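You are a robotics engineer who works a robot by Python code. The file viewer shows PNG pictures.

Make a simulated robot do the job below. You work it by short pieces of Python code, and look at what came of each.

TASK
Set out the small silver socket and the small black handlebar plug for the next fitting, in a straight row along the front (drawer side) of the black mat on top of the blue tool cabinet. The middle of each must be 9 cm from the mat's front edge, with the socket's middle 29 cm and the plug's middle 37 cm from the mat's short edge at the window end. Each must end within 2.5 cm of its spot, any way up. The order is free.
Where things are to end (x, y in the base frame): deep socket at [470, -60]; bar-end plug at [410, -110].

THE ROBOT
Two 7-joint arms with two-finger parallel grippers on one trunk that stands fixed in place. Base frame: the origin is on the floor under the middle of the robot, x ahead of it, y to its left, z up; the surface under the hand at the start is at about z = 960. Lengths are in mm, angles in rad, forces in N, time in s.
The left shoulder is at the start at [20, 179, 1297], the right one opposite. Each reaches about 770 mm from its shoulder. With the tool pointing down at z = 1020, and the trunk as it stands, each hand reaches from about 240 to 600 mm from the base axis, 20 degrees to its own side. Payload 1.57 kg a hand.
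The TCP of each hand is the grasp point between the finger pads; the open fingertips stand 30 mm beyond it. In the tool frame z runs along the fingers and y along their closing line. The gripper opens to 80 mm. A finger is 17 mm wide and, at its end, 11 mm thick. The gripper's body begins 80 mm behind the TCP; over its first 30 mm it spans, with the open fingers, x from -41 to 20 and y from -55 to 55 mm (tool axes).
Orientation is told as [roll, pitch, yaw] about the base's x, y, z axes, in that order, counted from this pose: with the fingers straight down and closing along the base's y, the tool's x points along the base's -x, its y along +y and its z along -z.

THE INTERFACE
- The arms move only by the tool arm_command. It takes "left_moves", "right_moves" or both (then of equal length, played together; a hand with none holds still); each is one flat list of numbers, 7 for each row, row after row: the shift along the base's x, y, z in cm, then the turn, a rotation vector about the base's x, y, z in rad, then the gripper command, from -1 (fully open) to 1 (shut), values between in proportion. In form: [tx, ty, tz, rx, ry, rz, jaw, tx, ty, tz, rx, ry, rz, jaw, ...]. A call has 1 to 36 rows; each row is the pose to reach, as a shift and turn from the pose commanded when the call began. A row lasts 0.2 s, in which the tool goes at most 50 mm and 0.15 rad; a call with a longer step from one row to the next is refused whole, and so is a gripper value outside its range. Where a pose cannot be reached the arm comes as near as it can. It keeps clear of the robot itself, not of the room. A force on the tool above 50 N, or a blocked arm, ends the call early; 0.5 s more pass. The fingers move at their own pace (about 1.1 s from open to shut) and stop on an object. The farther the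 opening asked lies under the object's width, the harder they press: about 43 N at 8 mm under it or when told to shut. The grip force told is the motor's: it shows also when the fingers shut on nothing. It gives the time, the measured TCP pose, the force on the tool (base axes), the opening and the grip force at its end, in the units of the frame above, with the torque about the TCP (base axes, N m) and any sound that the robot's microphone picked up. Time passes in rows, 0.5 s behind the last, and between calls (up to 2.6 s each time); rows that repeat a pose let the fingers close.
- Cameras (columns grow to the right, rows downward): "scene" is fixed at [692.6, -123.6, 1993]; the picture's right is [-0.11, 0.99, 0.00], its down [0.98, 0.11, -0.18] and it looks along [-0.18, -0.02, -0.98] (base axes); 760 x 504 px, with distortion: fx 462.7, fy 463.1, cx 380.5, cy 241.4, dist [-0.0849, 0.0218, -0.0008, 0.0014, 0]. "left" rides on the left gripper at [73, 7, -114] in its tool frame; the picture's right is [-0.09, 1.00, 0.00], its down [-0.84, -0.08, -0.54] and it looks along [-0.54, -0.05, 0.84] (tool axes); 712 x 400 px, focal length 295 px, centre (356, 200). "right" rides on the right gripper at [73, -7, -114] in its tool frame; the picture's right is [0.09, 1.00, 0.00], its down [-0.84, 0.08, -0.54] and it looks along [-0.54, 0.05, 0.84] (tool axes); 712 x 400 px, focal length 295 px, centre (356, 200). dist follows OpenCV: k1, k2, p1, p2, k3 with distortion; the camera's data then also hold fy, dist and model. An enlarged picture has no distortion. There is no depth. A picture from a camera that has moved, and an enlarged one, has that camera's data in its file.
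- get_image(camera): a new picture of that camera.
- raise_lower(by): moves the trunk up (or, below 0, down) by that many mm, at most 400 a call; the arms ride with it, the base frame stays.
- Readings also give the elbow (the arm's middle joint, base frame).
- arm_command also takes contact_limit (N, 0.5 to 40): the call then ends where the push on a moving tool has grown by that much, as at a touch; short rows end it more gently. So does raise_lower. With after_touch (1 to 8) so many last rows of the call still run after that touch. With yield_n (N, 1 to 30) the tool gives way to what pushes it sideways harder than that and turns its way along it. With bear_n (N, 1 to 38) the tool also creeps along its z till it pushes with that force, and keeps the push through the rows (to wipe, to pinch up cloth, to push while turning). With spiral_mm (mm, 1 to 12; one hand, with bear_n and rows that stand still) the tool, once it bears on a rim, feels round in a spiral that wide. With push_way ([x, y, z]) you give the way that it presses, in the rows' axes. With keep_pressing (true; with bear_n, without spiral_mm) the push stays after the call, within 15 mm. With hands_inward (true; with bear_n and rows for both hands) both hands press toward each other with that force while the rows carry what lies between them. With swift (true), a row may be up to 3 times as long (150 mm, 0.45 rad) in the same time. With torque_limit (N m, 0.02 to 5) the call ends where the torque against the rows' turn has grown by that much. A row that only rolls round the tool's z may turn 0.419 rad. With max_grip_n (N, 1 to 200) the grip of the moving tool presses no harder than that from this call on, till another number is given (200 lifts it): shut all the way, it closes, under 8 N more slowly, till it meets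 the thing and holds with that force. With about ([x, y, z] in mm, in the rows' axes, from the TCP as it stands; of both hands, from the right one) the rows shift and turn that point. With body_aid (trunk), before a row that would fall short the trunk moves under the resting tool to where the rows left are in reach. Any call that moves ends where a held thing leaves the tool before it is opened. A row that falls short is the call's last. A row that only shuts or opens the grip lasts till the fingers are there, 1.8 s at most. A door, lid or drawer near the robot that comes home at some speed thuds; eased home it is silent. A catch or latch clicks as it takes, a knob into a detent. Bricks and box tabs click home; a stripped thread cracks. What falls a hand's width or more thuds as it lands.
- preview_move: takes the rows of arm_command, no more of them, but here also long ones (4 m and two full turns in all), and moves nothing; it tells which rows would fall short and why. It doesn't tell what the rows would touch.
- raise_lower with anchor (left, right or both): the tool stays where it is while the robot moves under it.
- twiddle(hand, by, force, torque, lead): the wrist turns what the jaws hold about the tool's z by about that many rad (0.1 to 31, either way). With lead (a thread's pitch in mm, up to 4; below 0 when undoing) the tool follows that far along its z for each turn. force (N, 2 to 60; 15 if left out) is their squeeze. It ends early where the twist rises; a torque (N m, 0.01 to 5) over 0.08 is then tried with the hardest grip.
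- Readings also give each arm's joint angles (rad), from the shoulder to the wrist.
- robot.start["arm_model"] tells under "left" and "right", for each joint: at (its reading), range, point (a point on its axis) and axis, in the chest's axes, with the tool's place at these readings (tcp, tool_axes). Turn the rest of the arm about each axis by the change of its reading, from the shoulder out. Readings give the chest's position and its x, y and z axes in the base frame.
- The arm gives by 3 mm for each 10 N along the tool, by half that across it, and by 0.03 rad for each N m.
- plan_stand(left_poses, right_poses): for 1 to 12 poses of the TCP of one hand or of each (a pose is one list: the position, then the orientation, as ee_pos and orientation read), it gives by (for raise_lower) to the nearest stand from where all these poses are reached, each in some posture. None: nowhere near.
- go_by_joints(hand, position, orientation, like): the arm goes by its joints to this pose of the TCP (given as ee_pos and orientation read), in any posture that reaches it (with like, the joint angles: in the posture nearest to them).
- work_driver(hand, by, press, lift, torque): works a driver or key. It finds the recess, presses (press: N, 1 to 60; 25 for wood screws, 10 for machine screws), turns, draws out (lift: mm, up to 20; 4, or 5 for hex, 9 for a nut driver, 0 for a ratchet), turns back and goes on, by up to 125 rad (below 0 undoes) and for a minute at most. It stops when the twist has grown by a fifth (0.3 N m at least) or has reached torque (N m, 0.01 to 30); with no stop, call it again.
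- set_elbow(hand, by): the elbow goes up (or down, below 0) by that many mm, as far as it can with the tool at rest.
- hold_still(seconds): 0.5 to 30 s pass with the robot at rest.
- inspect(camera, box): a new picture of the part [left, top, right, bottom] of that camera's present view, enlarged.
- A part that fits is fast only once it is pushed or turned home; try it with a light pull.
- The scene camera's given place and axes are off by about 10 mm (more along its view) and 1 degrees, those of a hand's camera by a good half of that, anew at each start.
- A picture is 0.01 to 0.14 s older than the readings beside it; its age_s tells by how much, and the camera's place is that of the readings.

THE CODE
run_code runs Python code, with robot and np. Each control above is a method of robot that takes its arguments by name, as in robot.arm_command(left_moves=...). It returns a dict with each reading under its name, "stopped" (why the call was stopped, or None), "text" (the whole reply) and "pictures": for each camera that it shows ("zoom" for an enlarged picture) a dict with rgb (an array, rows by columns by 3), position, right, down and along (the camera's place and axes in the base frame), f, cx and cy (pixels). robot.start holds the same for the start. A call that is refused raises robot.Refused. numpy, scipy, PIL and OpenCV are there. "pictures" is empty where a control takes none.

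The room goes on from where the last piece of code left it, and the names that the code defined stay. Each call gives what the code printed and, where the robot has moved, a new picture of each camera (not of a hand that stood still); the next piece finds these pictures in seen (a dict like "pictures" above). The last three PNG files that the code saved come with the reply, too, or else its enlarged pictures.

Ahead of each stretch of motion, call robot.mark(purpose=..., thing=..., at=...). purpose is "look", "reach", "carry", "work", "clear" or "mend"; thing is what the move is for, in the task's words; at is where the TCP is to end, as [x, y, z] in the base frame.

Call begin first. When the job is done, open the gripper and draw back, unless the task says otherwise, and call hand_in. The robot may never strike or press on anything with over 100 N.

Request:
begin()

```text
The code runs in /workdir/runs/start0.
t: 0.0
left_ee_pos: [397.8, 49.2, 1228.8]
left_orientation: [0.001, 0.001, 0.001]
left_contact_force: [0.0, -0.4, 0.3]
left_ft_torque: [-0.01, 0.01, 0.0]
left_finger_gap: 80.2
left_grip_force: 0.0
left_joint angles: [1.688, 0.435, -1.243, 1.641, -1.429, 1.937, -1.892]
left_elbow: [294.6, 278.8, 1341.8]
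right_ee_pos: [454.1, -340.5, 1212.1]
right_orientation: [0.003, -0.001, 0.0]
right_contact_force: [-0.9, 0.1, 0.6]
right_ft_torque: [0.0, -0.02, 0.01]
right_finger_gap: 79.8
right_grip_force: 0.1
right_joint angles: [1.58, 0.929, -1.122, 1.302, -1.695, 2.011, -2.796]
right_elbow: [213.9, -398.2, 1314.4]
trunk travel left (down, up): [-350.0, 220.0]
chest position: [0.9, 0.9, 1297.6]
chest axes: [[1.0, 0.0, 0.0], [0.0, 1.0, 0.0], [0.0, 0.0, 1.0]]
at 0 s; pictures: scene, right, left
```

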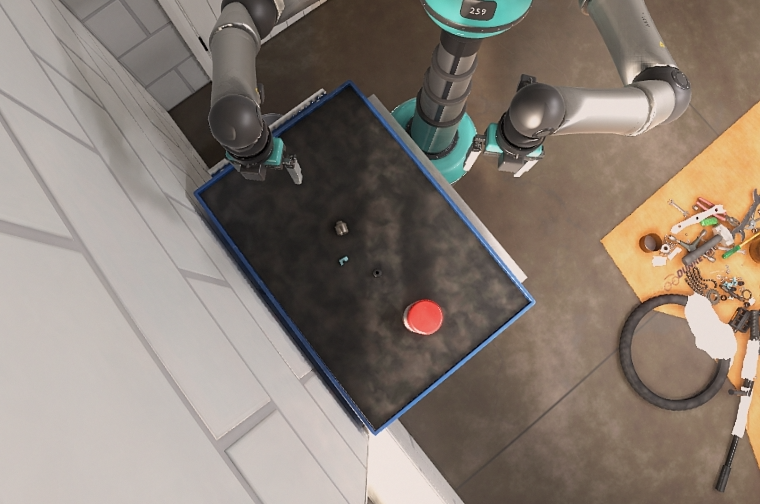

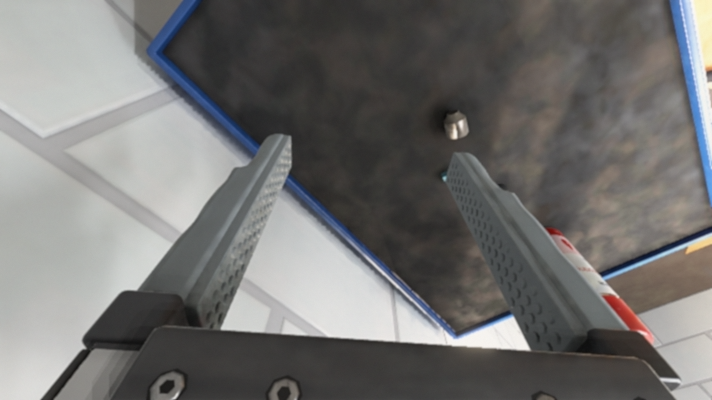

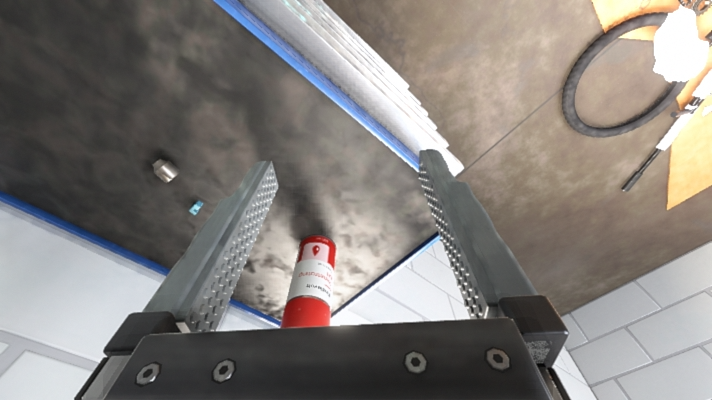

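```python
import numpy as np, cv2
from PIL import Image
print(robot.start.keys())
for k,v in robot.start['pictures'].items():
    print(k,{a:(b if a!='rgb' else b.shape) for a,b in v.items()})
r=robot.inspect(camera='scene',box=[315,205,405,295])
print(r['text'])
z=r['pictures']['zoom']; print({a:(b if a!='rgb' else b.shape) for a,b in z.items()})
Image.fromarray(z['rgb']).save('z1.png')
r=robot.inspect(camera='right',box=[410,90,510,200])
z2=r['pictures']['zoom']; Image.fromarray(z2['rgb']).save('z2.png')
r=robot.inspect(camera='left',box=[130,140,260,260])
z3=r['pictures']['zoom']; Image.fromarray(z3['rgb']).save('z3.png')
```

```text
dict_keys(['stopped', 'text', 't', 'left_ee_pos', 'left_orientation', 'left_contact_force', 'left_ft_torque', 'left_finger_gap', 'left_grip_force', 'left_joint angles', 'left_elbow', 'right_ee_pos', 'right_orientation', 'right_contact_force', 'right_ft_torque', 'right_finger_gap', 'right_grip_force', 'right_joint angles', 'right_elbow', 'trunk travel left (down, up)', 'chest position', 'chest axes', 'pictures', 'arm_model'])
scene {'position': array([ 692.6, -123.6, 1993. ]), 'right': array([-0.1077,  0.9942,  0.    ]), 'down': array([ 0.977 ,  0.1059, -0.185 ]), 'along': array([-0.1839, -0.0199, -0.9827]), 'f': 462.7, 'cx': 380.5, 'cy': 241.4, 'fy': 463.1, 'dist': array([-0.0849,  0.0218, -0.0008,  0.0014,  0.    ]), 'model': 'radial', 'age_s': 0.06, 'rgb': (504, 760, 3)}
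right {'position': array([ 383. , -347.2, 1326.6]), 'right': array([-9.240e-02,  9.958e-01, -4.000e-04]), 'down': array([0.8367, 0.0778, 0.5422]), 'along': array([ 0.54  ,  0.0497, -0.8402]), 'f': 294.9, 'cx': 356.0, 'cy': 200.0, 'age_s': 0.028, 'rgb': (400, 712, 3)}
left {'position': array([ 324.8,   57.2, 1342.3]), 'right': array([ 9.420e-02,  9.955e-01, -9.000e-04]), 'down': array([ 0.8367, -0.0786,  0.542 ]), 'along': array([ 0.5395, -0.0519, -0.8404]), 'f': 294.9, 'cx': 356.0, 'cy': 200.0, 'age_s': 0.034, 'rgb': (400, 712, 3)}
5.59 times; it has an f, cx and cy of its own
{'position': array([ 692.6, -123.6, 1993. ]), 'right': array([-0.1077,  0.9942,  0.    ]), 'down': array([ 0.977 ,  0.1059, -0.185 ]), 'along': array([-0.1839, -0.0199, -0.9827]), 'f': 2586.3, 'cx': 495.2, 'cy': 203.8, 'age_s': 0.06, 'rgb': (505, 760, 3)}
at 0 s; pictures: z1.png, z2.png, z3.png
```

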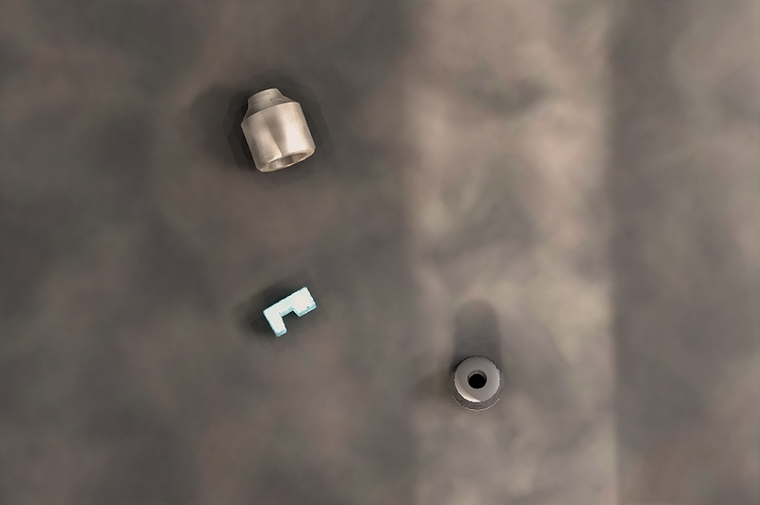

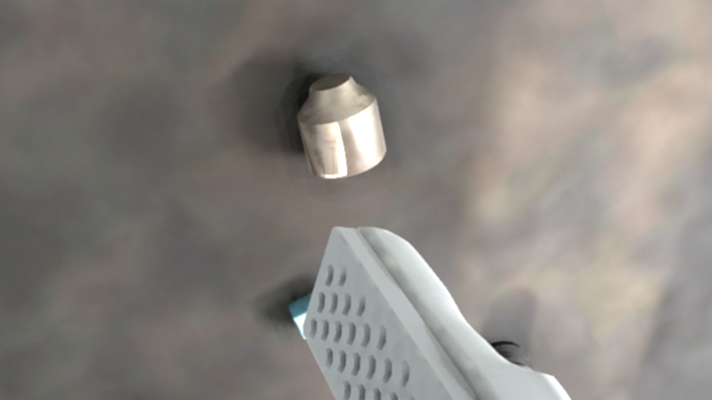

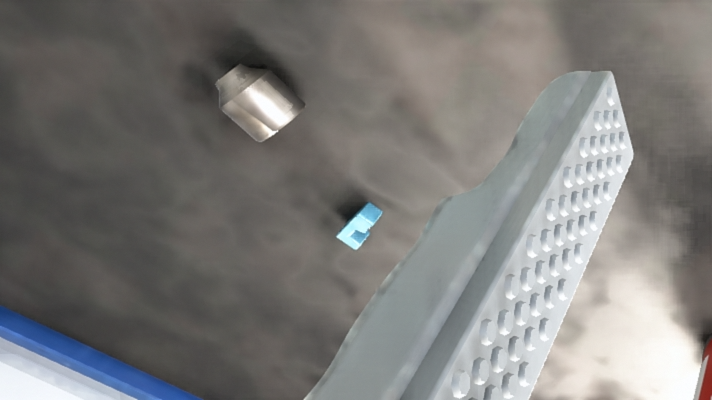

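```python
def ray(c,u,v):
    if 'dist' in c and c.get('dist') is not None:
        K=np.array([[c['f'],0,c['cx']],[0,c.get('fy',c['f']),c['cy']],[0,0,1]])
        x,y=cv2.undistortPoints(np.array([[[u,v]]],float),K,np.array(c['dist']))[0,0]
    else:
        x=(u-c['cx'])/c['f']; y=(v-c['cy'])/c['f']
    d=x*c['right']+y*c['down']+c['along']
    return np.array(c['position']),d/np.linalg.norm(d)
def onz(c,u,v,z):
    p,d=ray(c,u,v); return p+d*(z-p[2])/d[2]
def tri(rs):
    A=np.zeros((3,3));b=np.zeros(3)
    for p,d in rs:
        M=np.eye(3)-np.outer(d,d);A+=M;b+=M@p
    x=np.linalg.solve(A,b)
    return x,[np.linalg.norm(np.cross(x-p,d)) for p,d in rs]
def proj(c,P):
    q=np.array(P,float)-c['position']
    x=q@c['right']/(q@c['along']);y=q@c['down']/(q@c['along'])
    if c.get('dist') is not None:
        k1,k2,p1,p2,k3=c['dist'];r2=x*x+y*y;s=1+k1*r2+k2*r2*r2
        x,y=x*s+2*p1*x*y+p2*(r2+2*x*x),y*s+p1*(r2+2*y*y)+2*p2*x*y
    return np.array([c['cx']+c['f']*x,c['cy']+c.get('fy',c['f'])*y])
S=robot.start['pictures']
print('socket',tri([ray(z,278,132),ray(z2,342,128),ray(z3,260,104)]))
print('socket RL',tri([ray(z2,342,128),ray(z3,260,104)]))
print('teal',tri([ray(z,290,309),ray(z3,360,226)]))
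for n,(u,v) in dict(sock=(278,132),teal=(290,309),plug=(477,380)).items():
    print(n,onz(z,u,v,972))
for uv in [(350,82),(535,301),(376,434),(194,192),(424,316)]:
    print(uv,onz(S['scene'],*uv,960))
for P in [(470,-60,960),(410,-110,960)]:
    print(proj(S['scene'],P))
im=cv2.resize(S['scene']['rgb'],None,fx=2,fy=2,interpolation=cv2.INTER_CUBIC)
for P in [(470,-60,960),(410,-110,960)]:
    cv2.circle(im,tuple((proj(S['scene'],P)*2).astype(int).tolist()),6,(0,255,0),2)
Image.fromarray(im).save('a.png')
r=robot.inspect(camera='scene',box=[180,60,560,450]);zs=r['pictures']['zoom'];Image.fromarray(zs['rgb']).save('b.png')
r=robot.inspect(camera='right',box=[440,160,560,250]);zz=r['pictures']['zoom'];Image.fromarray(zz['rgb']).save('c.png')
```

```text
socket (array([ 485.31105315, -224.04454871,  984.51400406]), [np.float64(9.238197997738242), np.float64(5.339511148380475), np.float64(5.341302051785537)])
socket RL (array([ 485.74904278, -218.29034723,  983.45395596]), [np.float64(1.2092298280441987), np.float64(1.2092298280442997)])
teal (array([ 555.09978528, -217.79879106,  965.71412597]), [np.float64(4.906352457104287), np.float64(4.906352457104313)])
sock [ 481.64713681 -234.65855802  972.        ]
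teal [ 552.77063078 -221.0095062   972.        ]
plug [ 573.00932965 -143.78961439  972.        ]
(350, 82) [ 111.91377005 -262.03048661  960.        ]
(535, 301) [597.07781112 213.98495361 960.        ]
(376, 434) [ 916.48213392 -109.22129391  960.        ]
(194, 192) [ 429.17119788 -594.30082716  960.        ]
(424, 316) [655.69582201 -30.8607682  960.        ]
[418.74490528 232.77759159]
[399.56189951 205.14203565]
at 0 s; pictures: a.png, b.png, c.png
```

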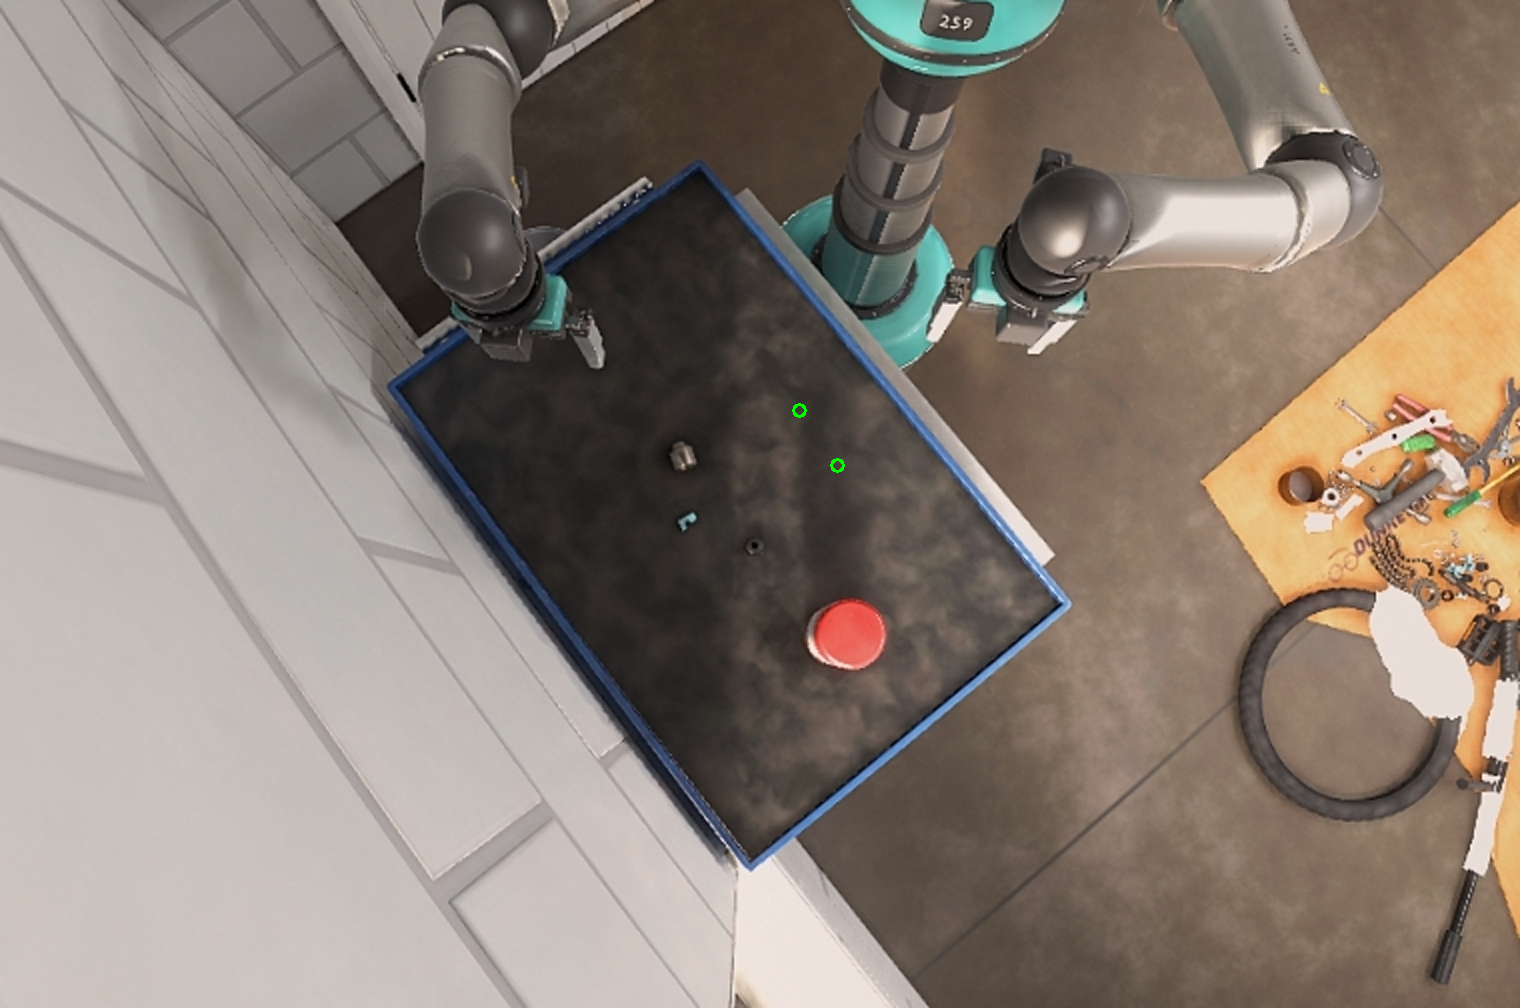

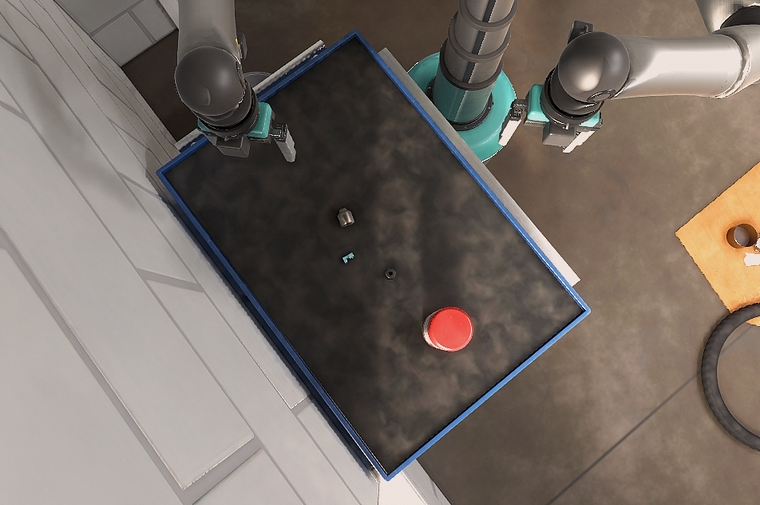

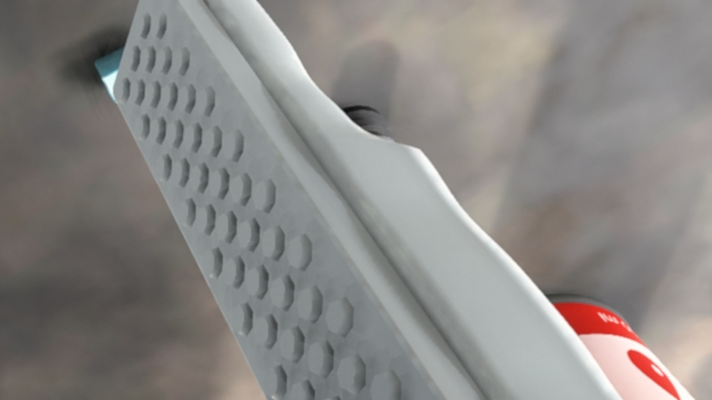

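```python
r=robot.inspect(camera='left',box=[250,210,390,340]);zc=r['pictures']['zoom'];Image.fromarray(zc['rgb']).save('a.png')
r=robot.inspect(camera='scene',box=[360,255,460,345]);zc2=r['pictures']['zoom'];Image.fromarray(zc2['rgb']).save('b.png')
print('can base near rim',onz(S['left'],318,236,960),onz(S['left'],301,243,960),onz(S['left'],336,246,960))
print('corners')
print(tri([ray(S['scene'],376,434),ray(S['right'],455,337)]))
print(tri([ray(S['scene'],194,192),ray(S['right'],147,52)]))
for c,uv in [('right',(455,337)),('right',(147,52))]:
    print(onz(S[c],*uv,965))
print('sock',onz(z2,342,128,972),onz(z3,260,104,972))
print('plug near',onz(zz,362,106,960))
for P in [[485,-220,985],[470,-60,985],[577,-130,985],[410,-110,985]]:
    print(P,robot.plan_stand(right_poses=[P+[0,0,0]])['text'])
print(robot.start['arm_model']['right'])
```

```text
can base near rim [635.68057172 -36.51944774 960.        ] [648.20344368 -67.86856249 960.        ] [660.47763838  -9.40442004 960.        ]
corners
(array([ 909.27514201, -105.70208653,  983.35912167]), [np.float64(4.383589354940438), np.float64(4.383589354940627)])
(array([ 438.47582433, -575.37452283,  979.12439937]), [np.float64(9.8801290202718), np.float64(9.880129020271806)])
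[934.62378791 -89.02460249 965.        ]
[ 443.34367213 -573.22145483  965.        ]
sock [ 490.47445431 -213.68793888  972.        ] [ 489.53444417 -226.91475967  972.        ]
plug near [ 572.01631426 -121.25248864  960.        ]
[485, -220, 985] by: -100.0
[470, -60, 985] by: -100.0
[577, -130, 985] by: None
[410, -110, 985] by: 0.0
{'at': [1.57935, 0.92939, -1.1226, 1.30202, -1.69471, 2.00992, -2.79514], 'range': [[-1.15192, 2.96706], [-0.40143, 2.56563], [-2.56563, 2.56563], [0.03491, 2.51327], [-2.86234, 2.86234], [-2.00713, 2.00713], [-3.00197, 3.00197]], 'point': [[20.0, -113.2, 0.0], [20.0, -179.2, 0.0], [72.3, -249.2, 0.4], [214.6, -397.3, 13.9], [298.8, -396.8, 47.3], [454.4, -340.6, 125.0], [454.4, -340.6, 70.0]], 'axis': [[0.0, -1.0, 0.0], [0.0086, 0.0, -1.0], [0.5984, -0.8012, 0.0051], [-0.3549, -0.2593, 0.8982], [0.8514, 0.3071, 0.4251], [-0.3393, 0.9407, -0.0001], [-0.0001, -0.0001, -1.0]], 'slides': [False, False, False, False, False, False, False], 'tcp': [454.4, -340.7, -85.0], 'tool_axes': [[-1.0, 0.0002, 0.0001], [0.0002, 1.0, -0.0001], [-0.0001, -0.0001, -1.0]]}
at 0 s; pictures: scene, a.png, b.png
```

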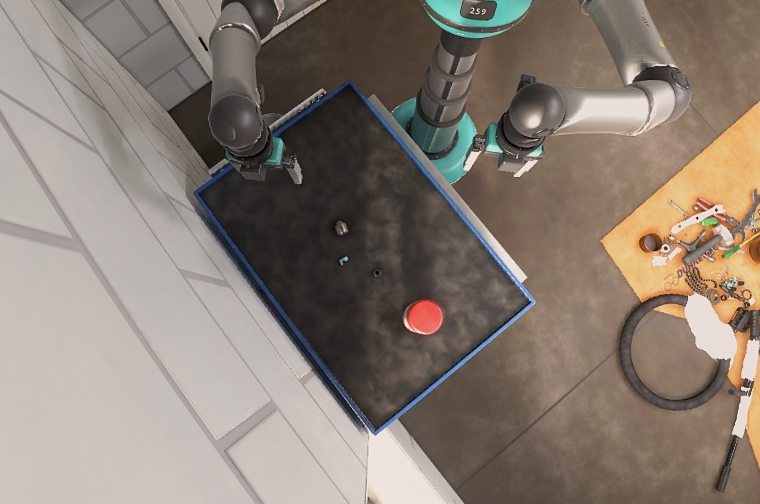

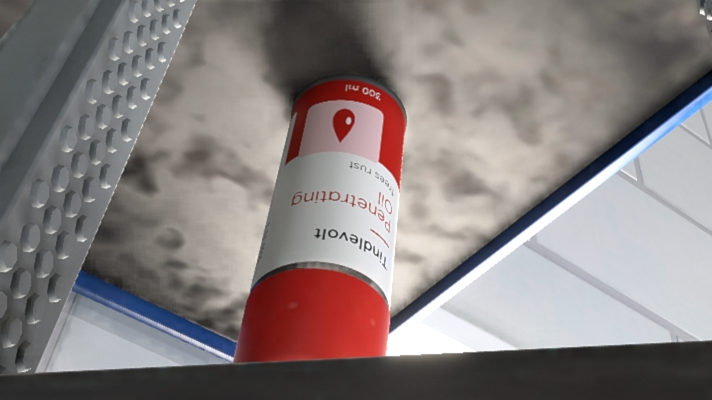

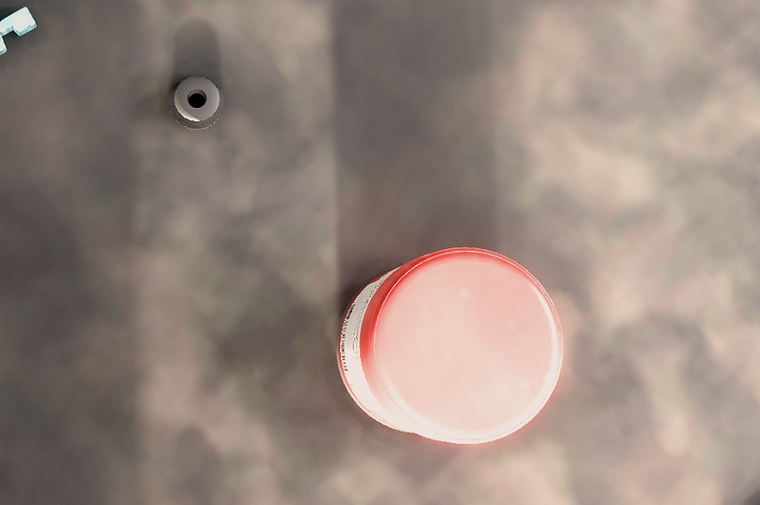

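```python
from scipy.spatial.transform import Rotation as Rot
cur={'p':np.array(robot.start['right_ee_pos'],float),'R':Rot.from_euler('xyz',robot.start['right_orientation'])}
def ori(yaw,lean=0.0):
    # lean>0: fingers point forward (away from robot) along the yawed x
    return Rot.from_euler('z',yaw)*Rot.from_euler('y',-lean)
def row(p,R,jaw,base=None):
    b=base or cur
    return list((np.array(p,float)-b['p'])/10)+list((R*b['R'].inv()).as_rotvec())+[jaw]
def prev(ps):
    rows=[]
    for p,R in ps: rows+=row(p,R,-0.5)
    return robot.preview_move(right_moves=[float(x) for x in rows])['text']
for lean in [0,0.2,0.35]:
    print('lean',lean)
    print(prev([([480,-222,1080],ori(0.4,lean)),([487,-220,994],ori(0.4,lean)),([487,-220,1050],ori(0.4,lean)),([470,-60,1050],ori(0.4,lean)),([470,-60,994],ori(0.4,lean)),([470,-60,1060],ori(0.4,lean)),([550,-135,1060],ori(0.3,0.35)),([567,-133,993],ori(0.3,0.35)),([567,-133,1050],ori(0.3,0.35)),([400,-113,1050],ori(0.3,0.35)),([400,-113,993],ori(0.3,0.35))]))
```

```text
lean 0
every row is in reach
lean 0.2
every row is in reach
lean 0.35
every row is in reach
at 0 s; pictures: scene
```

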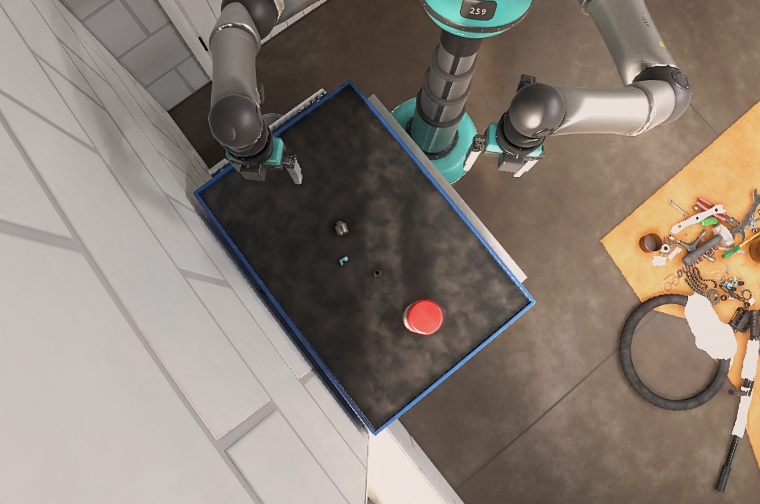

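```python
from scipy.spatial.transform import Slerp
from scipy.interpolate import PchipInterpolator
cur['jaw']=-1.0
def jaw_of(mm): return 1-2*mm/80.0
def plan(wps,vmax=38,wmax=0.11,nmin=3):
    # wps: list of (p,R,jaw); smooth path through them, eased at both ends
    P=np.array([cur['p']]+[np.array(w[0],float) for w in wps])
    V=np.array([np.zeros(3)]+[(w[1]*cur['R'].inv()).as_rotvec() for w in wps])
    J=np.array([cur['jaw']]+[w[2] for w in wps])
    seg=np.maximum(np.linalg.norm(np.diff(P,axis=0),axis=1)/vmax,np.linalg.norm(np.diff(V,axis=0),axis=1)/wmax)
    s=np.r_[0,np.cumsum(np.maximum(seg,1e-3))]
    f=PchipInterpolator(s,np.c_[P,V,J])
    n=max(nmin,int(np.ceil(s[-1]*1.3)))
    while True:
        t=np.arange(1,n+1)/n
        e=0.5*t+0.5*(3*t**2-2*t**3)
        Q=f(e*s[-1]); Q0=np.vstack([np.r_[P[0],V[0],J[0]],Q])
        d=np.diff(Q0,axis=0)
        if np.linalg.norm(d[:,:3],axis=1).max()<48 and np.linalg.norm(d[:,3:6],axis=1).max()<0.14: break
        n+=1
    rows=[]
    for q in Q: rows+=list((q[:3]-cur['p'])/10)+list(q[3:6])+[float(np.clip(q[6],-1,1))]
    return [float(x) for x in rows]
def go(wps,vmax=38,wmax=0.11,nmin=3,**kw):
    rows=plan(wps,vmax,wmax,nmin)
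    r=robot.arm_command(right_moves=rows,**kw)
    if r['stopped'] is None:
        cur.update(p=np.array(wps[-1][0],float),R=wps[-1][1],jaw=wps[-1][2])
    else:
        cur.update(p=np.array(r['right_ee_pos'],float),R=Rot.from_euler('xyz',r['right_orientation']),jaw=wps[-1][2])
    print(len(rows)//7,'rows; stopped',r['stopped']); print(r['text'])
    return r
robot.mark(purpose='reach',thing='small silver socket',at=[487,-220,994])
r=go([([478,-235,1115],ori(0.36),jaw_of(58)),([485,-221,1060],ori(0.4),jaw_of(56))])
```

```text
7 rows; stopped None
t: 2.2
left_ee_pos: [397.8, 49.3, 1228.8]
left_orientation: [0.001, 0.001, 0.001]
left_contact_force: [-0.1, -0.5, -0.8]
left_ft_torque: [0.0, 0.01, -0.01]
left_finger_gap: 80.2
left_grip_force: 0.0
left_joint angles: [1.684, 0.436, -1.244, 1.644, -1.431, 1.934, -1.892]
left_elbow: [289.4, 275.6, 1339.4]
right_ee_pos: [485.2, -221.0, 1059.7]
right_orientation: [-0.001, 0.002, 0.403]
right_contact_force: [-0.1, -0.5, -0.6]
right_ft_torque: [-0.01, -0.02, 0.02]
right_finger_gap: 56.4
right_grip_force: 0.1
right_joint angles: [1.398, 0.738, -1.393, 1.377, -1.709, 1.609, -2.922]
right_elbow: [251.1, -357.3, 1261.7]
right joints allow a turn about the tool's z of: [5.934, 0.0]
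trunk travel left (down, up): [-350.0, 220.0]
chest position: [0.2, 0.7, 1298.9]
chest axes: [[1.0, 0.0, 0.0], [0.0, 1.0, 0.0], [0.0, 0.0, 1.0]]
at 2 s; pictures: scene, right
```

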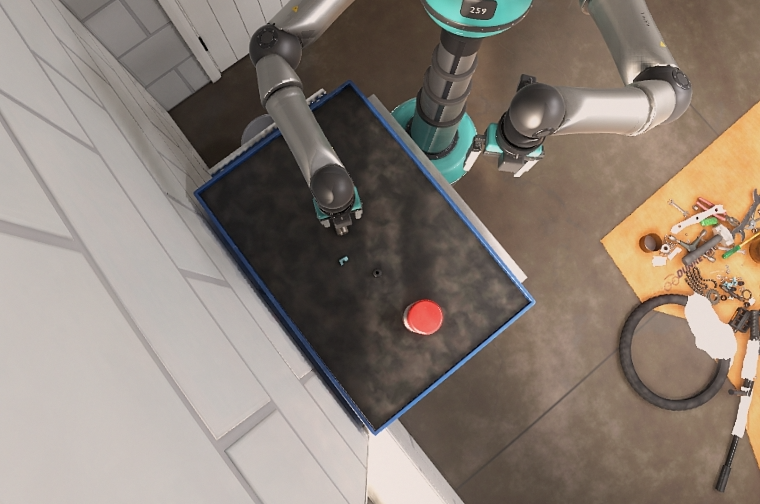

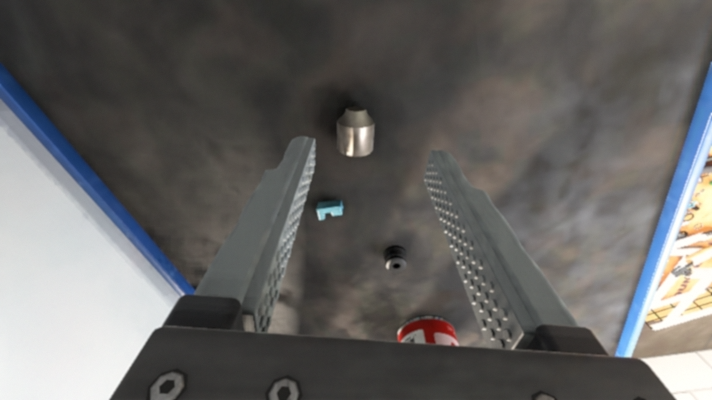

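```python
H1=seen['right']
a=robot.inspect(camera='right',box=[305,95,410,170])['pictures']['zoom'];Image.fromarray(a['rgb']).save('a.png')
b=robot.inspect(camera='right',box=[300,185,430,285])['pictures']['zoom'];Image.fromarray(b['rgb']).save('b.png')
c=robot.inspect(camera='right',box=[270,115,470,215])['pictures']['zoom'];Image.fromarray(c['rgb']).save('c.png')
for q in (a,b,c): print({k:v for k,v in q.items() if k!='rgb'})
```

```text
{'position': array([ 421.9, -254. , 1173.6]), 'right': array([-0.4749,  0.8801, -0.0025]), 'down': array([0.7406, 0.4011, 0.539 ]), 'along': array([ 0.4754,  0.2541, -0.8423]), 'f': 1572.7, 'cx': 348.0, 'cy': 560.0, 'age_s': 0.022}
{'position': array([ 421.9, -254. , 1173.6]), 'right': array([-0.4749,  0.8801, -0.0025]), 'down': array([0.7406, 0.4011, 0.539 ]), 'along': array([ 0.4754,  0.2541, -0.8423]), 'f': 1179.5, 'cx': 320.0, 'cy': 60.0, 'age_s': 0.022}
{'position': array([ 421.9, -254. , 1173.6]), 'right': array([-0.4749,  0.8801, -0.0025]), 'down': array([0.7406, 0.4011, 0.539 ]), 'along': array([ 0.4754,  0.2541, -0.8423]), 'f': 1049.8, 'cx': 306.2, 'cy': 324.6, 'age_s': 0.022}
at 2 s; pictures: a.png, b.png, c.png
```

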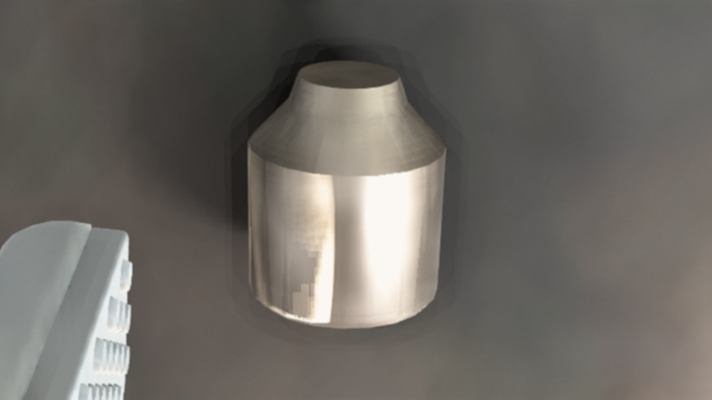

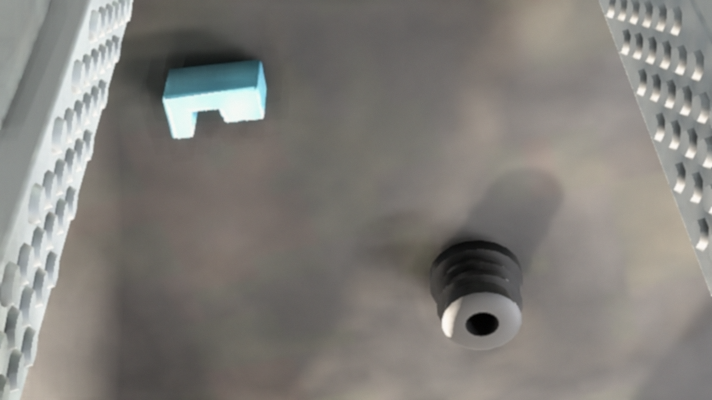

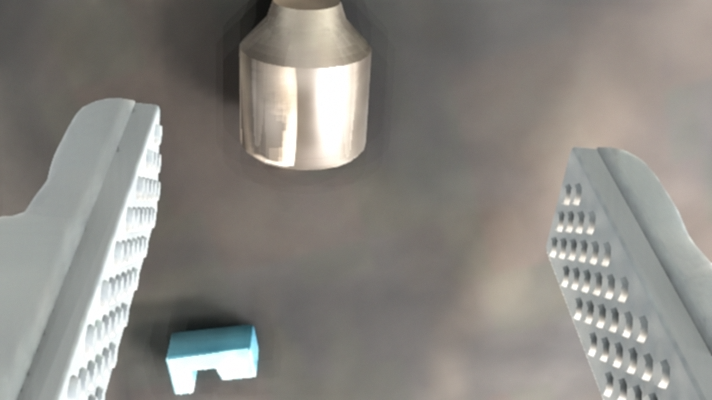

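```python
T=np.array(r['right_ee_pos']);Rw=Rot.from_euler('xyz',r['right_orientation'])
for fx in (-8.5,-5,5,8.5):
    print(fx,[proj(c,T+Rw.apply([fx,sy*28.2,-30])).round(0) for sy in (-1,1)])
for uv in [(159,105),(573,149),(548,254)]:
    print(uv,Rw.inv().apply(onz(c,*uv,T[2]-30)-T))
# socket small end centre
print('small end',tri([ray(a,349,74),ray(z2,330,82)]))
print('shoulder centre',tri([ray(a,347,151),ray(z2,337,109)]))
print('far centre',tri([ray(a,343,290),ray(z2,348,160)]))
for zz_ in (968,973,978):
    s0=onz(a,349,74,zz_);s1=onz(a,347,151,zz_);s2=onz(a,343,290,zz_)
    print(zz_,s0,s1,s2,np.arctan2(*(s2-s0)[[1,0]]),np.linalg.norm(onz(a,248,148,zz_)-onz(a,446,154,zz_)))
print('plug top',tri([ray(b,482,323),ray(z,478,380)]))
print('plug base near edge',tri([ray(b,474,241),ray(zz,362,106)]))
for zz_ in (960,965):
    print(onz(b,476,272,zz_),np.linalg.norm(onz(b,431,272,zz_)-onz(b,522,272,zz_)))
for zz_ in (975,980,985,990): print(onz(b,482,323,zz_))
print('teal',tri([ray(b,215,100),ray(z3,362,226)]))
```

```text
-8.5 [array([115., 141.]), array([495., 174.])]
-5 [array([115., 163.]), array([491., 195.])]
5 [array([116., 223.]), array([479., 253.])]
8.5 [array([116., 244.]), array([475., 273.])]
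(159, 105) [-14.67663786 -21.89408714 -30.05132242]
(573, 149) [-13.52649407  38.79844161 -29.98832958]
(548, 254) [  4.09488765  38.92167189 -29.95296352]
small end (array([ 466.54484579, -231.46612596,  998.9907041 ]), [np.float64(1.975322854672613), np.float64(1.9753228546727244)])
shoulder centre (array([ 474.27609779, -227.42298098,  999.36641781]), [np.float64(2.0858797178902835), np.float64(2.085879717890294)])
far centre (array([ 490.82648001, -218.72552613,  996.03382548]), [np.float64(2.3761420953669448), np.float64(2.376142095366799)])
968 [ 472.08123748 -227.36204026  968.        ] [ 481.14374665 -222.77105529  968.        ] [ 498.8249234  -213.87499085  968.        ] 0.4670879074236618 26.35963291868945
973 [ 470.86087665 -228.00985057  973.        ] [ 479.70299405 -223.53051407  973.        ] [ 496.9541811 -214.8507936  973.       ] 0.46708790742366196 25.71859126210653
978 [ 469.64051581 -228.65766087  978.        ] [ 478.26224146 -224.28997284  978.        ] [ 495.0834388  -215.82659635  978.        ] 0.467087907423663 25.07754960552363
plug top (array([ 571.99316714, -139.11910658,  988.4639727 ]), [np.float64(4.900420525633454), np.float64(4.900420525633367)])
plug base near edge (array([ 559.37061278, -138.8363266 ,  979.7000732 ]), [np.float64(4.768868648652477), np.float64(4.768868648652502)])
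[ 578.20154102 -127.23123228  960.        ] 22.089364207025355
[ 574.54279708 -130.19866598  965.        ] 21.572291074838507
[ 580.0495012  -126.33518617  975.        ]
[ 576.06789241 -129.54930535  980.        ]
[ 572.08628362 -132.76342453  985.        ]
[ 568.10467483 -135.97754371  990.        ]
teal (array([ 553.95483543, -207.82006538,  972.55913456]), [np.float64(0.34155184976824843), np.float64(0.3415518497684166)])
at 2 s; pictures: none, as the robot has not moved
```

```python
def crop(c,box,s,name):
    l,t,rr,bb=box
    im=cv2.resize(c['rgb'][t:bb,l:rr],None,fx=s,fy=s,interpolation=cv2.INTER_CUBIC)
    Image.fromarray(im).save(name)
crop(S['right'],(250,100,490,210),6,'a.png')
crop(H1,(250,100,490,210),6,'b.png')
crop(S['left'],(230,130,470,240),6,'c.png')
```

```text
at 2 s; pictures: a.png, b.png, c.png
```

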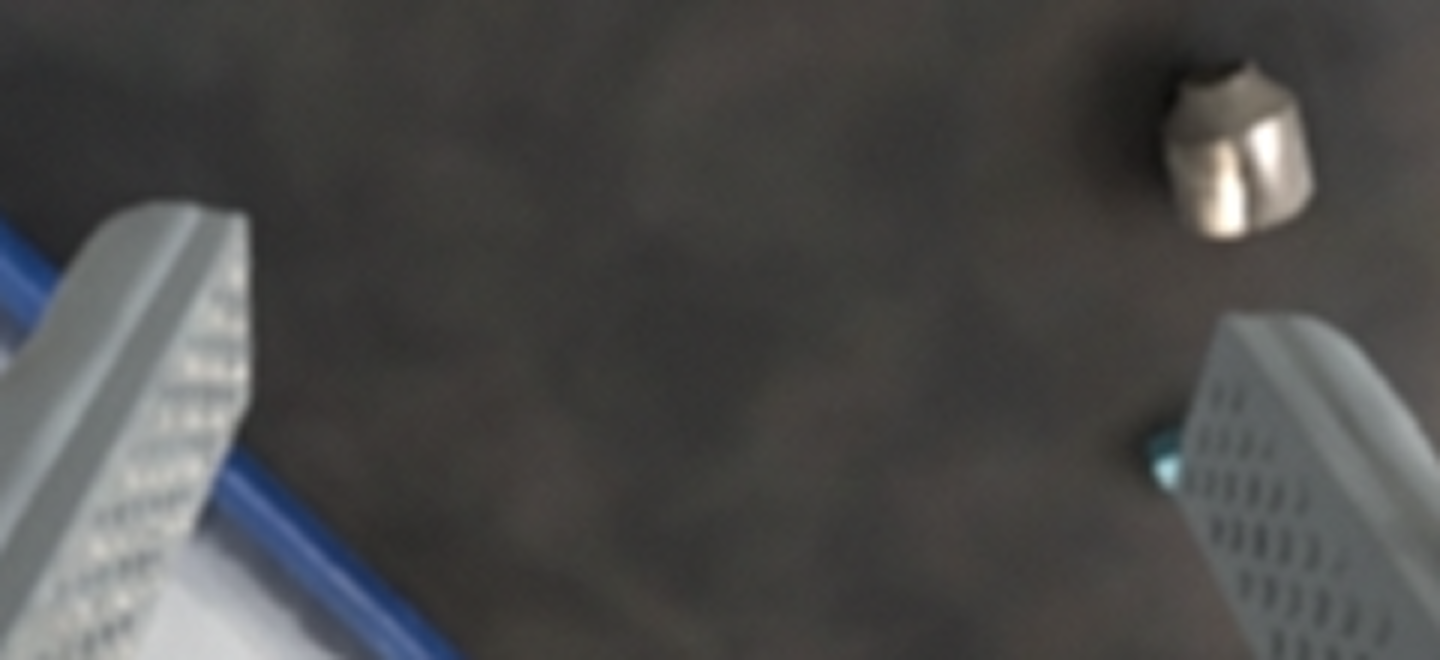

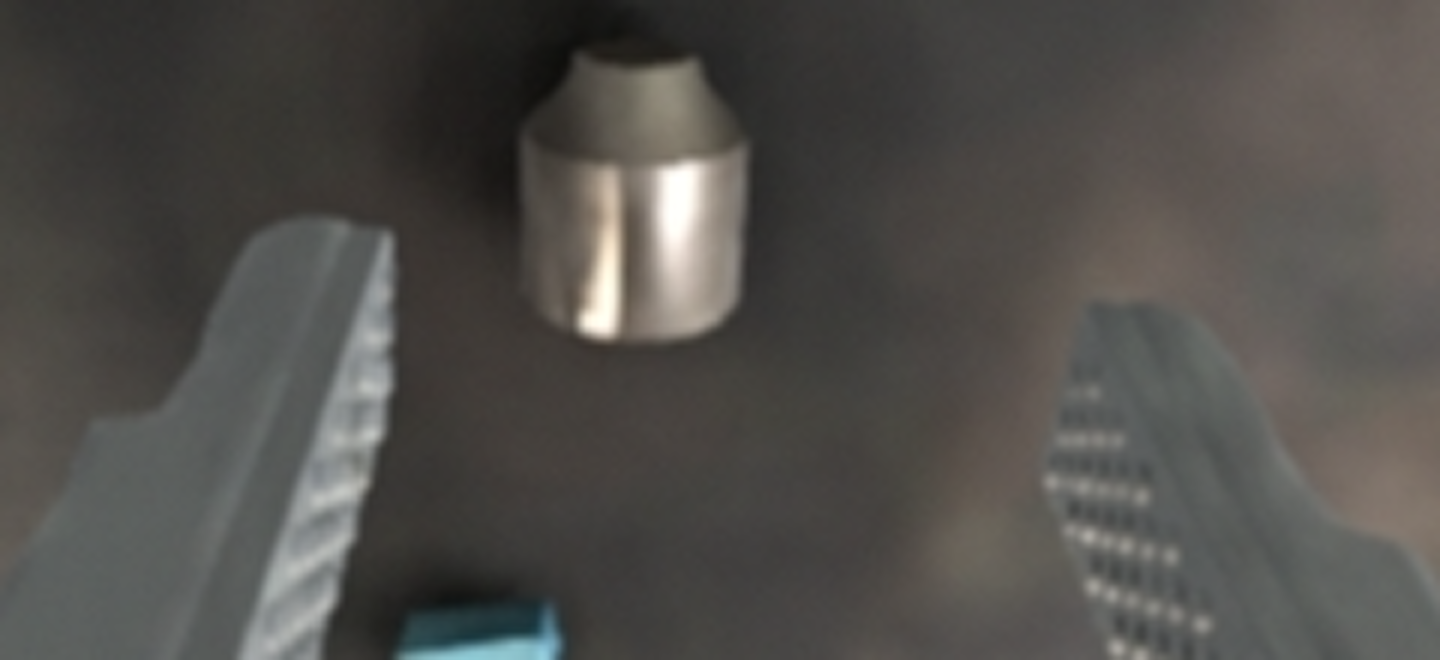

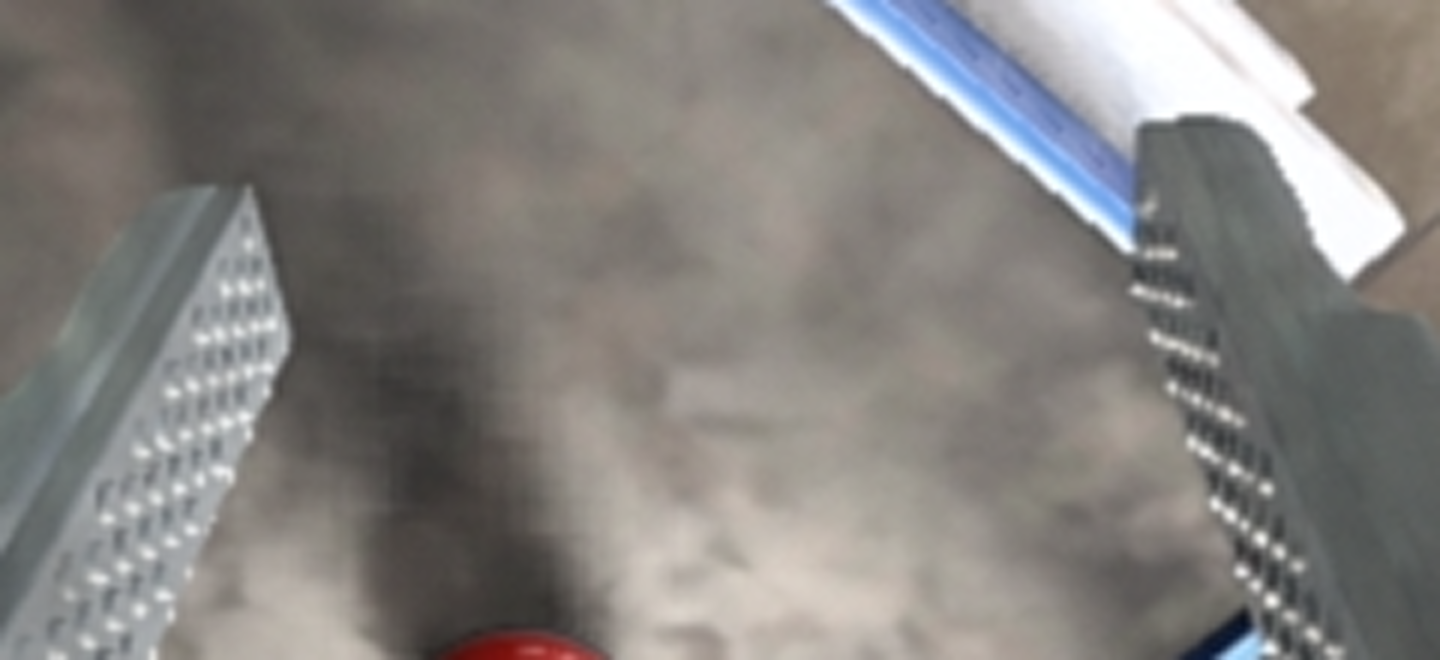

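```python
from scipy.optimize import least_squares
def corr(c,e):
    # e: shift (3, camera axes) and rotation (3, camera axes)
    B=np.c_[c['right'],c['down'],c['along']]
    B2=B@Rot.from_rotvec(e[3:]).as_matrix()
    d=dict(c);d.update(position=np.array(c['position'])+B@e[:3],right=B2[:,0],down=B2[:,1],along=B2[:,2]);return d
def cp(u,v,l,t): return (l+(u+.5)/6-.5,t+(v+.5)/6-.5)
st=robot.start
TR0=(np.array(st['right_ee_pos']),Rot.from_euler('xyz',st['right_orientation']),79.8)
TL0=(np.array(st['left_ee_pos']),Rot.from_euler('xyz',st['left_orientation']),80.2)
TR1=(T,Rw,56.4)
# finger corners: cam key, cam, pose, side, near(-1)/far(+1), uv, sigma px
FO=[('R',S['right'],TR0,-1,-1,cp(246,213,250,100),.5),('R',S['right'],TR0,-1,1,cp(249,402,250,100),1),
    ('R',z2,TR0,1,-1,(333,228),1.5),('R',z2,TR0,1,1,(303,335),3),
    ('R',c,TR1,-1,-1,(158,105),1.5),('R',c,TR1,1,-1,(573,149),1.5),('R',c,TR1,1,1,(548,254),3),
    ('L',z3,TL0,-1,-1,(611,72),1.5),('L',z3,TL0,-1,1,(633,157),3),('L',S['left'],TL0,1,-1,cp(1138,124,230,130),.5)]
PO={'small':[('R',a,(349,74),2),('R',z2,(330,82),2),('S',z,(264,95),3),('L',z3,(229,76),3)],
    'shoulder':[('R',a,(347,151),3),('R',z2,(337,109),3),('S',z,(271,114),3),('L',z3,(246,89),3)],
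    'plugtop':[('R',b,(482,323),2),('S',z,(478,380),1.5)],
    'teal':[('R',b,(215,100),5),('L',z3,(360,226),3),('S',z,(290,310),3)],
    'c1':[('R',S['right'],(147,52),1.5),('S',S['scene'],(194,192),1)],
    'c2':[('R',S['right'],(455,338),1.5),('S',S['scene'],(376,434),1)]}
names=list(PO)
def solve(PO,FO):
    names=list(PO)
    x0=np.r_[np.zeros(18),[8.5,1.0,30.0],np.concatenate([tri([ray(o[1],*o[2]) for o in PO[n]])[0] for n in names])]
    def res(x):
        E={'R':x[0:6],'L':x[6:12],'S':x[12:18]};hw,ex,tip=x[18:21]
        out=[x[0:3]/4,x[3:6]/0.007,x[6:9]/4,x[9:12]/0.007,x[12:15]/np.array([8,8,15]),x[15:18]/0.013,[(hw-8.5)/.7,(ex-1)/.7,(tip-30)/1.0]]
        for k,cam,(p,R,g),sy,nf,uv,sg in FO:
            out.append((proj(corr(cam,E[k]),p+R.apply([nf*hw,sy*(g/2+ex),-tip]))-uv)/sg)
        for i,n in enumerate(names):
            for k,cam,uv,sg in PO[n]:
                out.append((proj(corr(cam,E[k]),x[21+3*i:24+3*i])-uv)/sg)
        return np.concatenate(out)
    s=least_squares(res,x0,x_scale='jac')
    sd=np.sqrt(np.diag(np.linalg.inv(s.jac.T@s.jac)))
    np.set_printoptions(precision=3,suppress=True)
    print('cost',s.cost,len(s.fun)-len(x0));print(s.x[:18].reshape(3,6),s.x[18:21])
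    for i,n in enumerate(names): print(n,s.x[21+3*i:24+3*i],sd[21+3*i:24+3*i])
    print(s.fun.round(1))
    return s.x
X=solve(PO,FO)
ER,EL,ES=X[0:6],X[6:12],X[12:18]
```

```text
cost 27.056388239959773 36
[[-8.015  3.091  8.204  0.002  0.002 -0.015]
 [ 4.153  0.103 -7.909 -0.006  0.004 -0.009]
 [ 1.015  2.153  7.368 -0.009  0.006 -0.009]] [ 8.534  1.156 30.014]
small [ 479.229 -233.085  974.114] [0.924 0.562 3.172]
shoulder [ 487.275 -228.765  975.099] [1.026 0.634 3.155]
plugtop [ 582.917 -133.875  976.483] [1.86  1.381 2.8  ]
teal [ 563.06  -211.351  968.596] [1.76  0.974 3.204]
c1 [ 450.41  -569.834  980.781] [1.973 5.623 8.866]
c2 [921.646 -98.132 970.175] [6.115 3.186 6.185]
[-2.   0.8  2.1  0.2  0.3 -2.2  1.   0.  -2.  -0.9  0.6 -1.3  0.1  0.3
  0.5 -0.7  0.5 -0.7  0.   0.2  0.   2.3 -0.2  1.  -0.5  2.1 -1.5  0.1
 -0.9 -2.3  1.5 -1.6  0.8 -1.6  0.5 -0.3 -0.1  0.3  0.5  0.2 -0.3  0.1
  0.1 -0.   0.1 -0.5 -0.  -0.  -0.5  0.3 -0.3 -0.1  0.  -0.2  0.4 -0.
  1.  -0.3  0.   0.3 -0.2 -0.1 -0.1  0.1  0.2  0.  -0.1 -0.2 -0.   0.3
  0.2  0.4 -0.2 -0.3  0.1]
at 2 s; pictures: none, as the robot has not moved
```

```python
ac=corr(a,ER)
s0=onz(ac,349,74,974);s1=onz(ac,347,151,974);s2=onz(ac,343,290,974)
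print(s0,s1,s2,np.arctan2(*(s2-s0)[[1,0]]),np.linalg.norm(onz(ac,248,148,974)-onz(ac,446,154,974)))
g=(s1+s2)/2*0.75+0.25*(s0+s2)/2; print(g)
G1=[g[0],g[1],996]
print(prev([([g[0]-1,g[1],1025],ori(0.43)),(G1,ori(0.44))]))
r=go([([g[0]-1,g[1],1025],ori(0.43),jaw_of(52)),(G1,ori(0.44),jaw_of(50))],vmax=20)
```

```text
[ 479.257 -233.093  974.   ] [ 487.755 -228.637  974.   ] [ 504.333 -220.003  974.   ] 0.4810969061707876 24.90757379940136
[ 494.982 -224.877  974.   ]
every row is in reach
5 rows; stopped None
t: 3.6
left_ee_pos: [397.8, 49.3, 1228.7]
left_orientation: [0.001, 0.001, 0.001]
left_contact_force: [0.1, 1.6, -0.1]
left_ft_torque: [0.01, -0.03, 0.0]
left_finger_gap: 80.2
left_grip_force: 0.1
left_joint angles: [1.686, 0.436, -1.243, 1.642, -1.429, 1.936, -1.892]
left_elbow: [289.4, 275.6, 1339.4]
right_ee_pos: [495.2, -224.8, 994.4]
right_orientation: [-0.003, 0.001, 0.437]
right_contact_force: [0.1, -1.2, 0.6]
right_ft_torque: [0.05, 0.01, -0.02]
right_finger_gap: 50.3
right_grip_force: 0.2
right_joint angles: [1.356, 0.695, -1.532, 1.258, -1.702, 1.426, -3.007]
right_elbow: [256.7, -341.5, 1245.2]
right joints allow a turn about the tool's z of: [6.109, 0.0]
trunk travel left (down, up): [-350.0, 220.0]
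chest position: [-0.4, -0.2, 1297.6]
chest axes: [[1.0, 0.0, -0.0001], [0.0, 1.0, 0.0], [0.0001, 0.0, 1.0]]
at 4 s; pictures: scene, right
```

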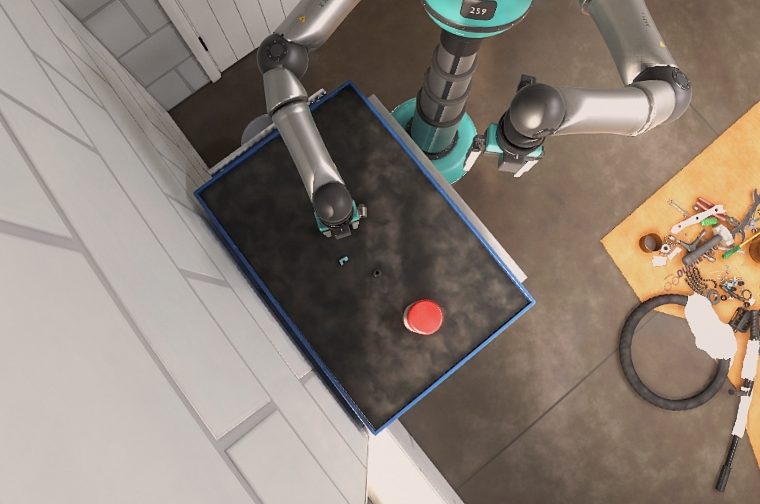

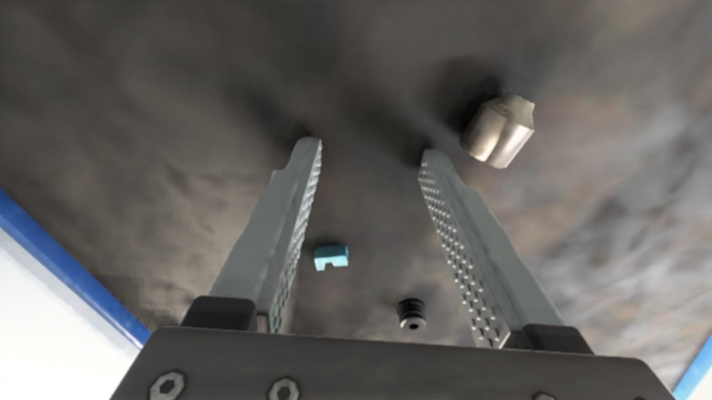

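```python
H2=seen['right'];SC2=seen['scene']
TR2=(np.array(r['right_ee_pos']),Rot.from_euler('xyz',r['right_orientation']),50.3)
rr=robot.inspect(camera='right',box=[410,75,570,185]);a2=rr['pictures']['zoom'];Image.fromarray(a2['rgb']).save('a.png');print(rr['text'])
b2=robot.inspect(camera='right',box=[300,230,450,340])['pictures']['zoom'];Image.fromarray(b2['rgb']).save('b.png')
c2=robot.inspect(camera='scene',box=[315,195,405,285])['pictures']['zoom'];Image.fromarray(c2['rgb']).save('c.png')
n=robot.get_image(camera='right');print(n['text'])
H2b=n['pictures']['right']
print(np.abs(H2b['rgb'].astype(float)-H2['rgb'])[80:180,450:550].mean(),np.abs(H2b['rgb'].astype(float)-H2['rgb'])[80:180,150:250].mean())
print(onz(corr(H2,ER),500,130,974))
```

```text
3.64 times; it has an f, cx and cy of its own
taken
1.4645666666666666 1.2567666666666666
[ 448.546 -185.089  974.   ]
at 4 s; pictures: a.png, b.png, c.png
```

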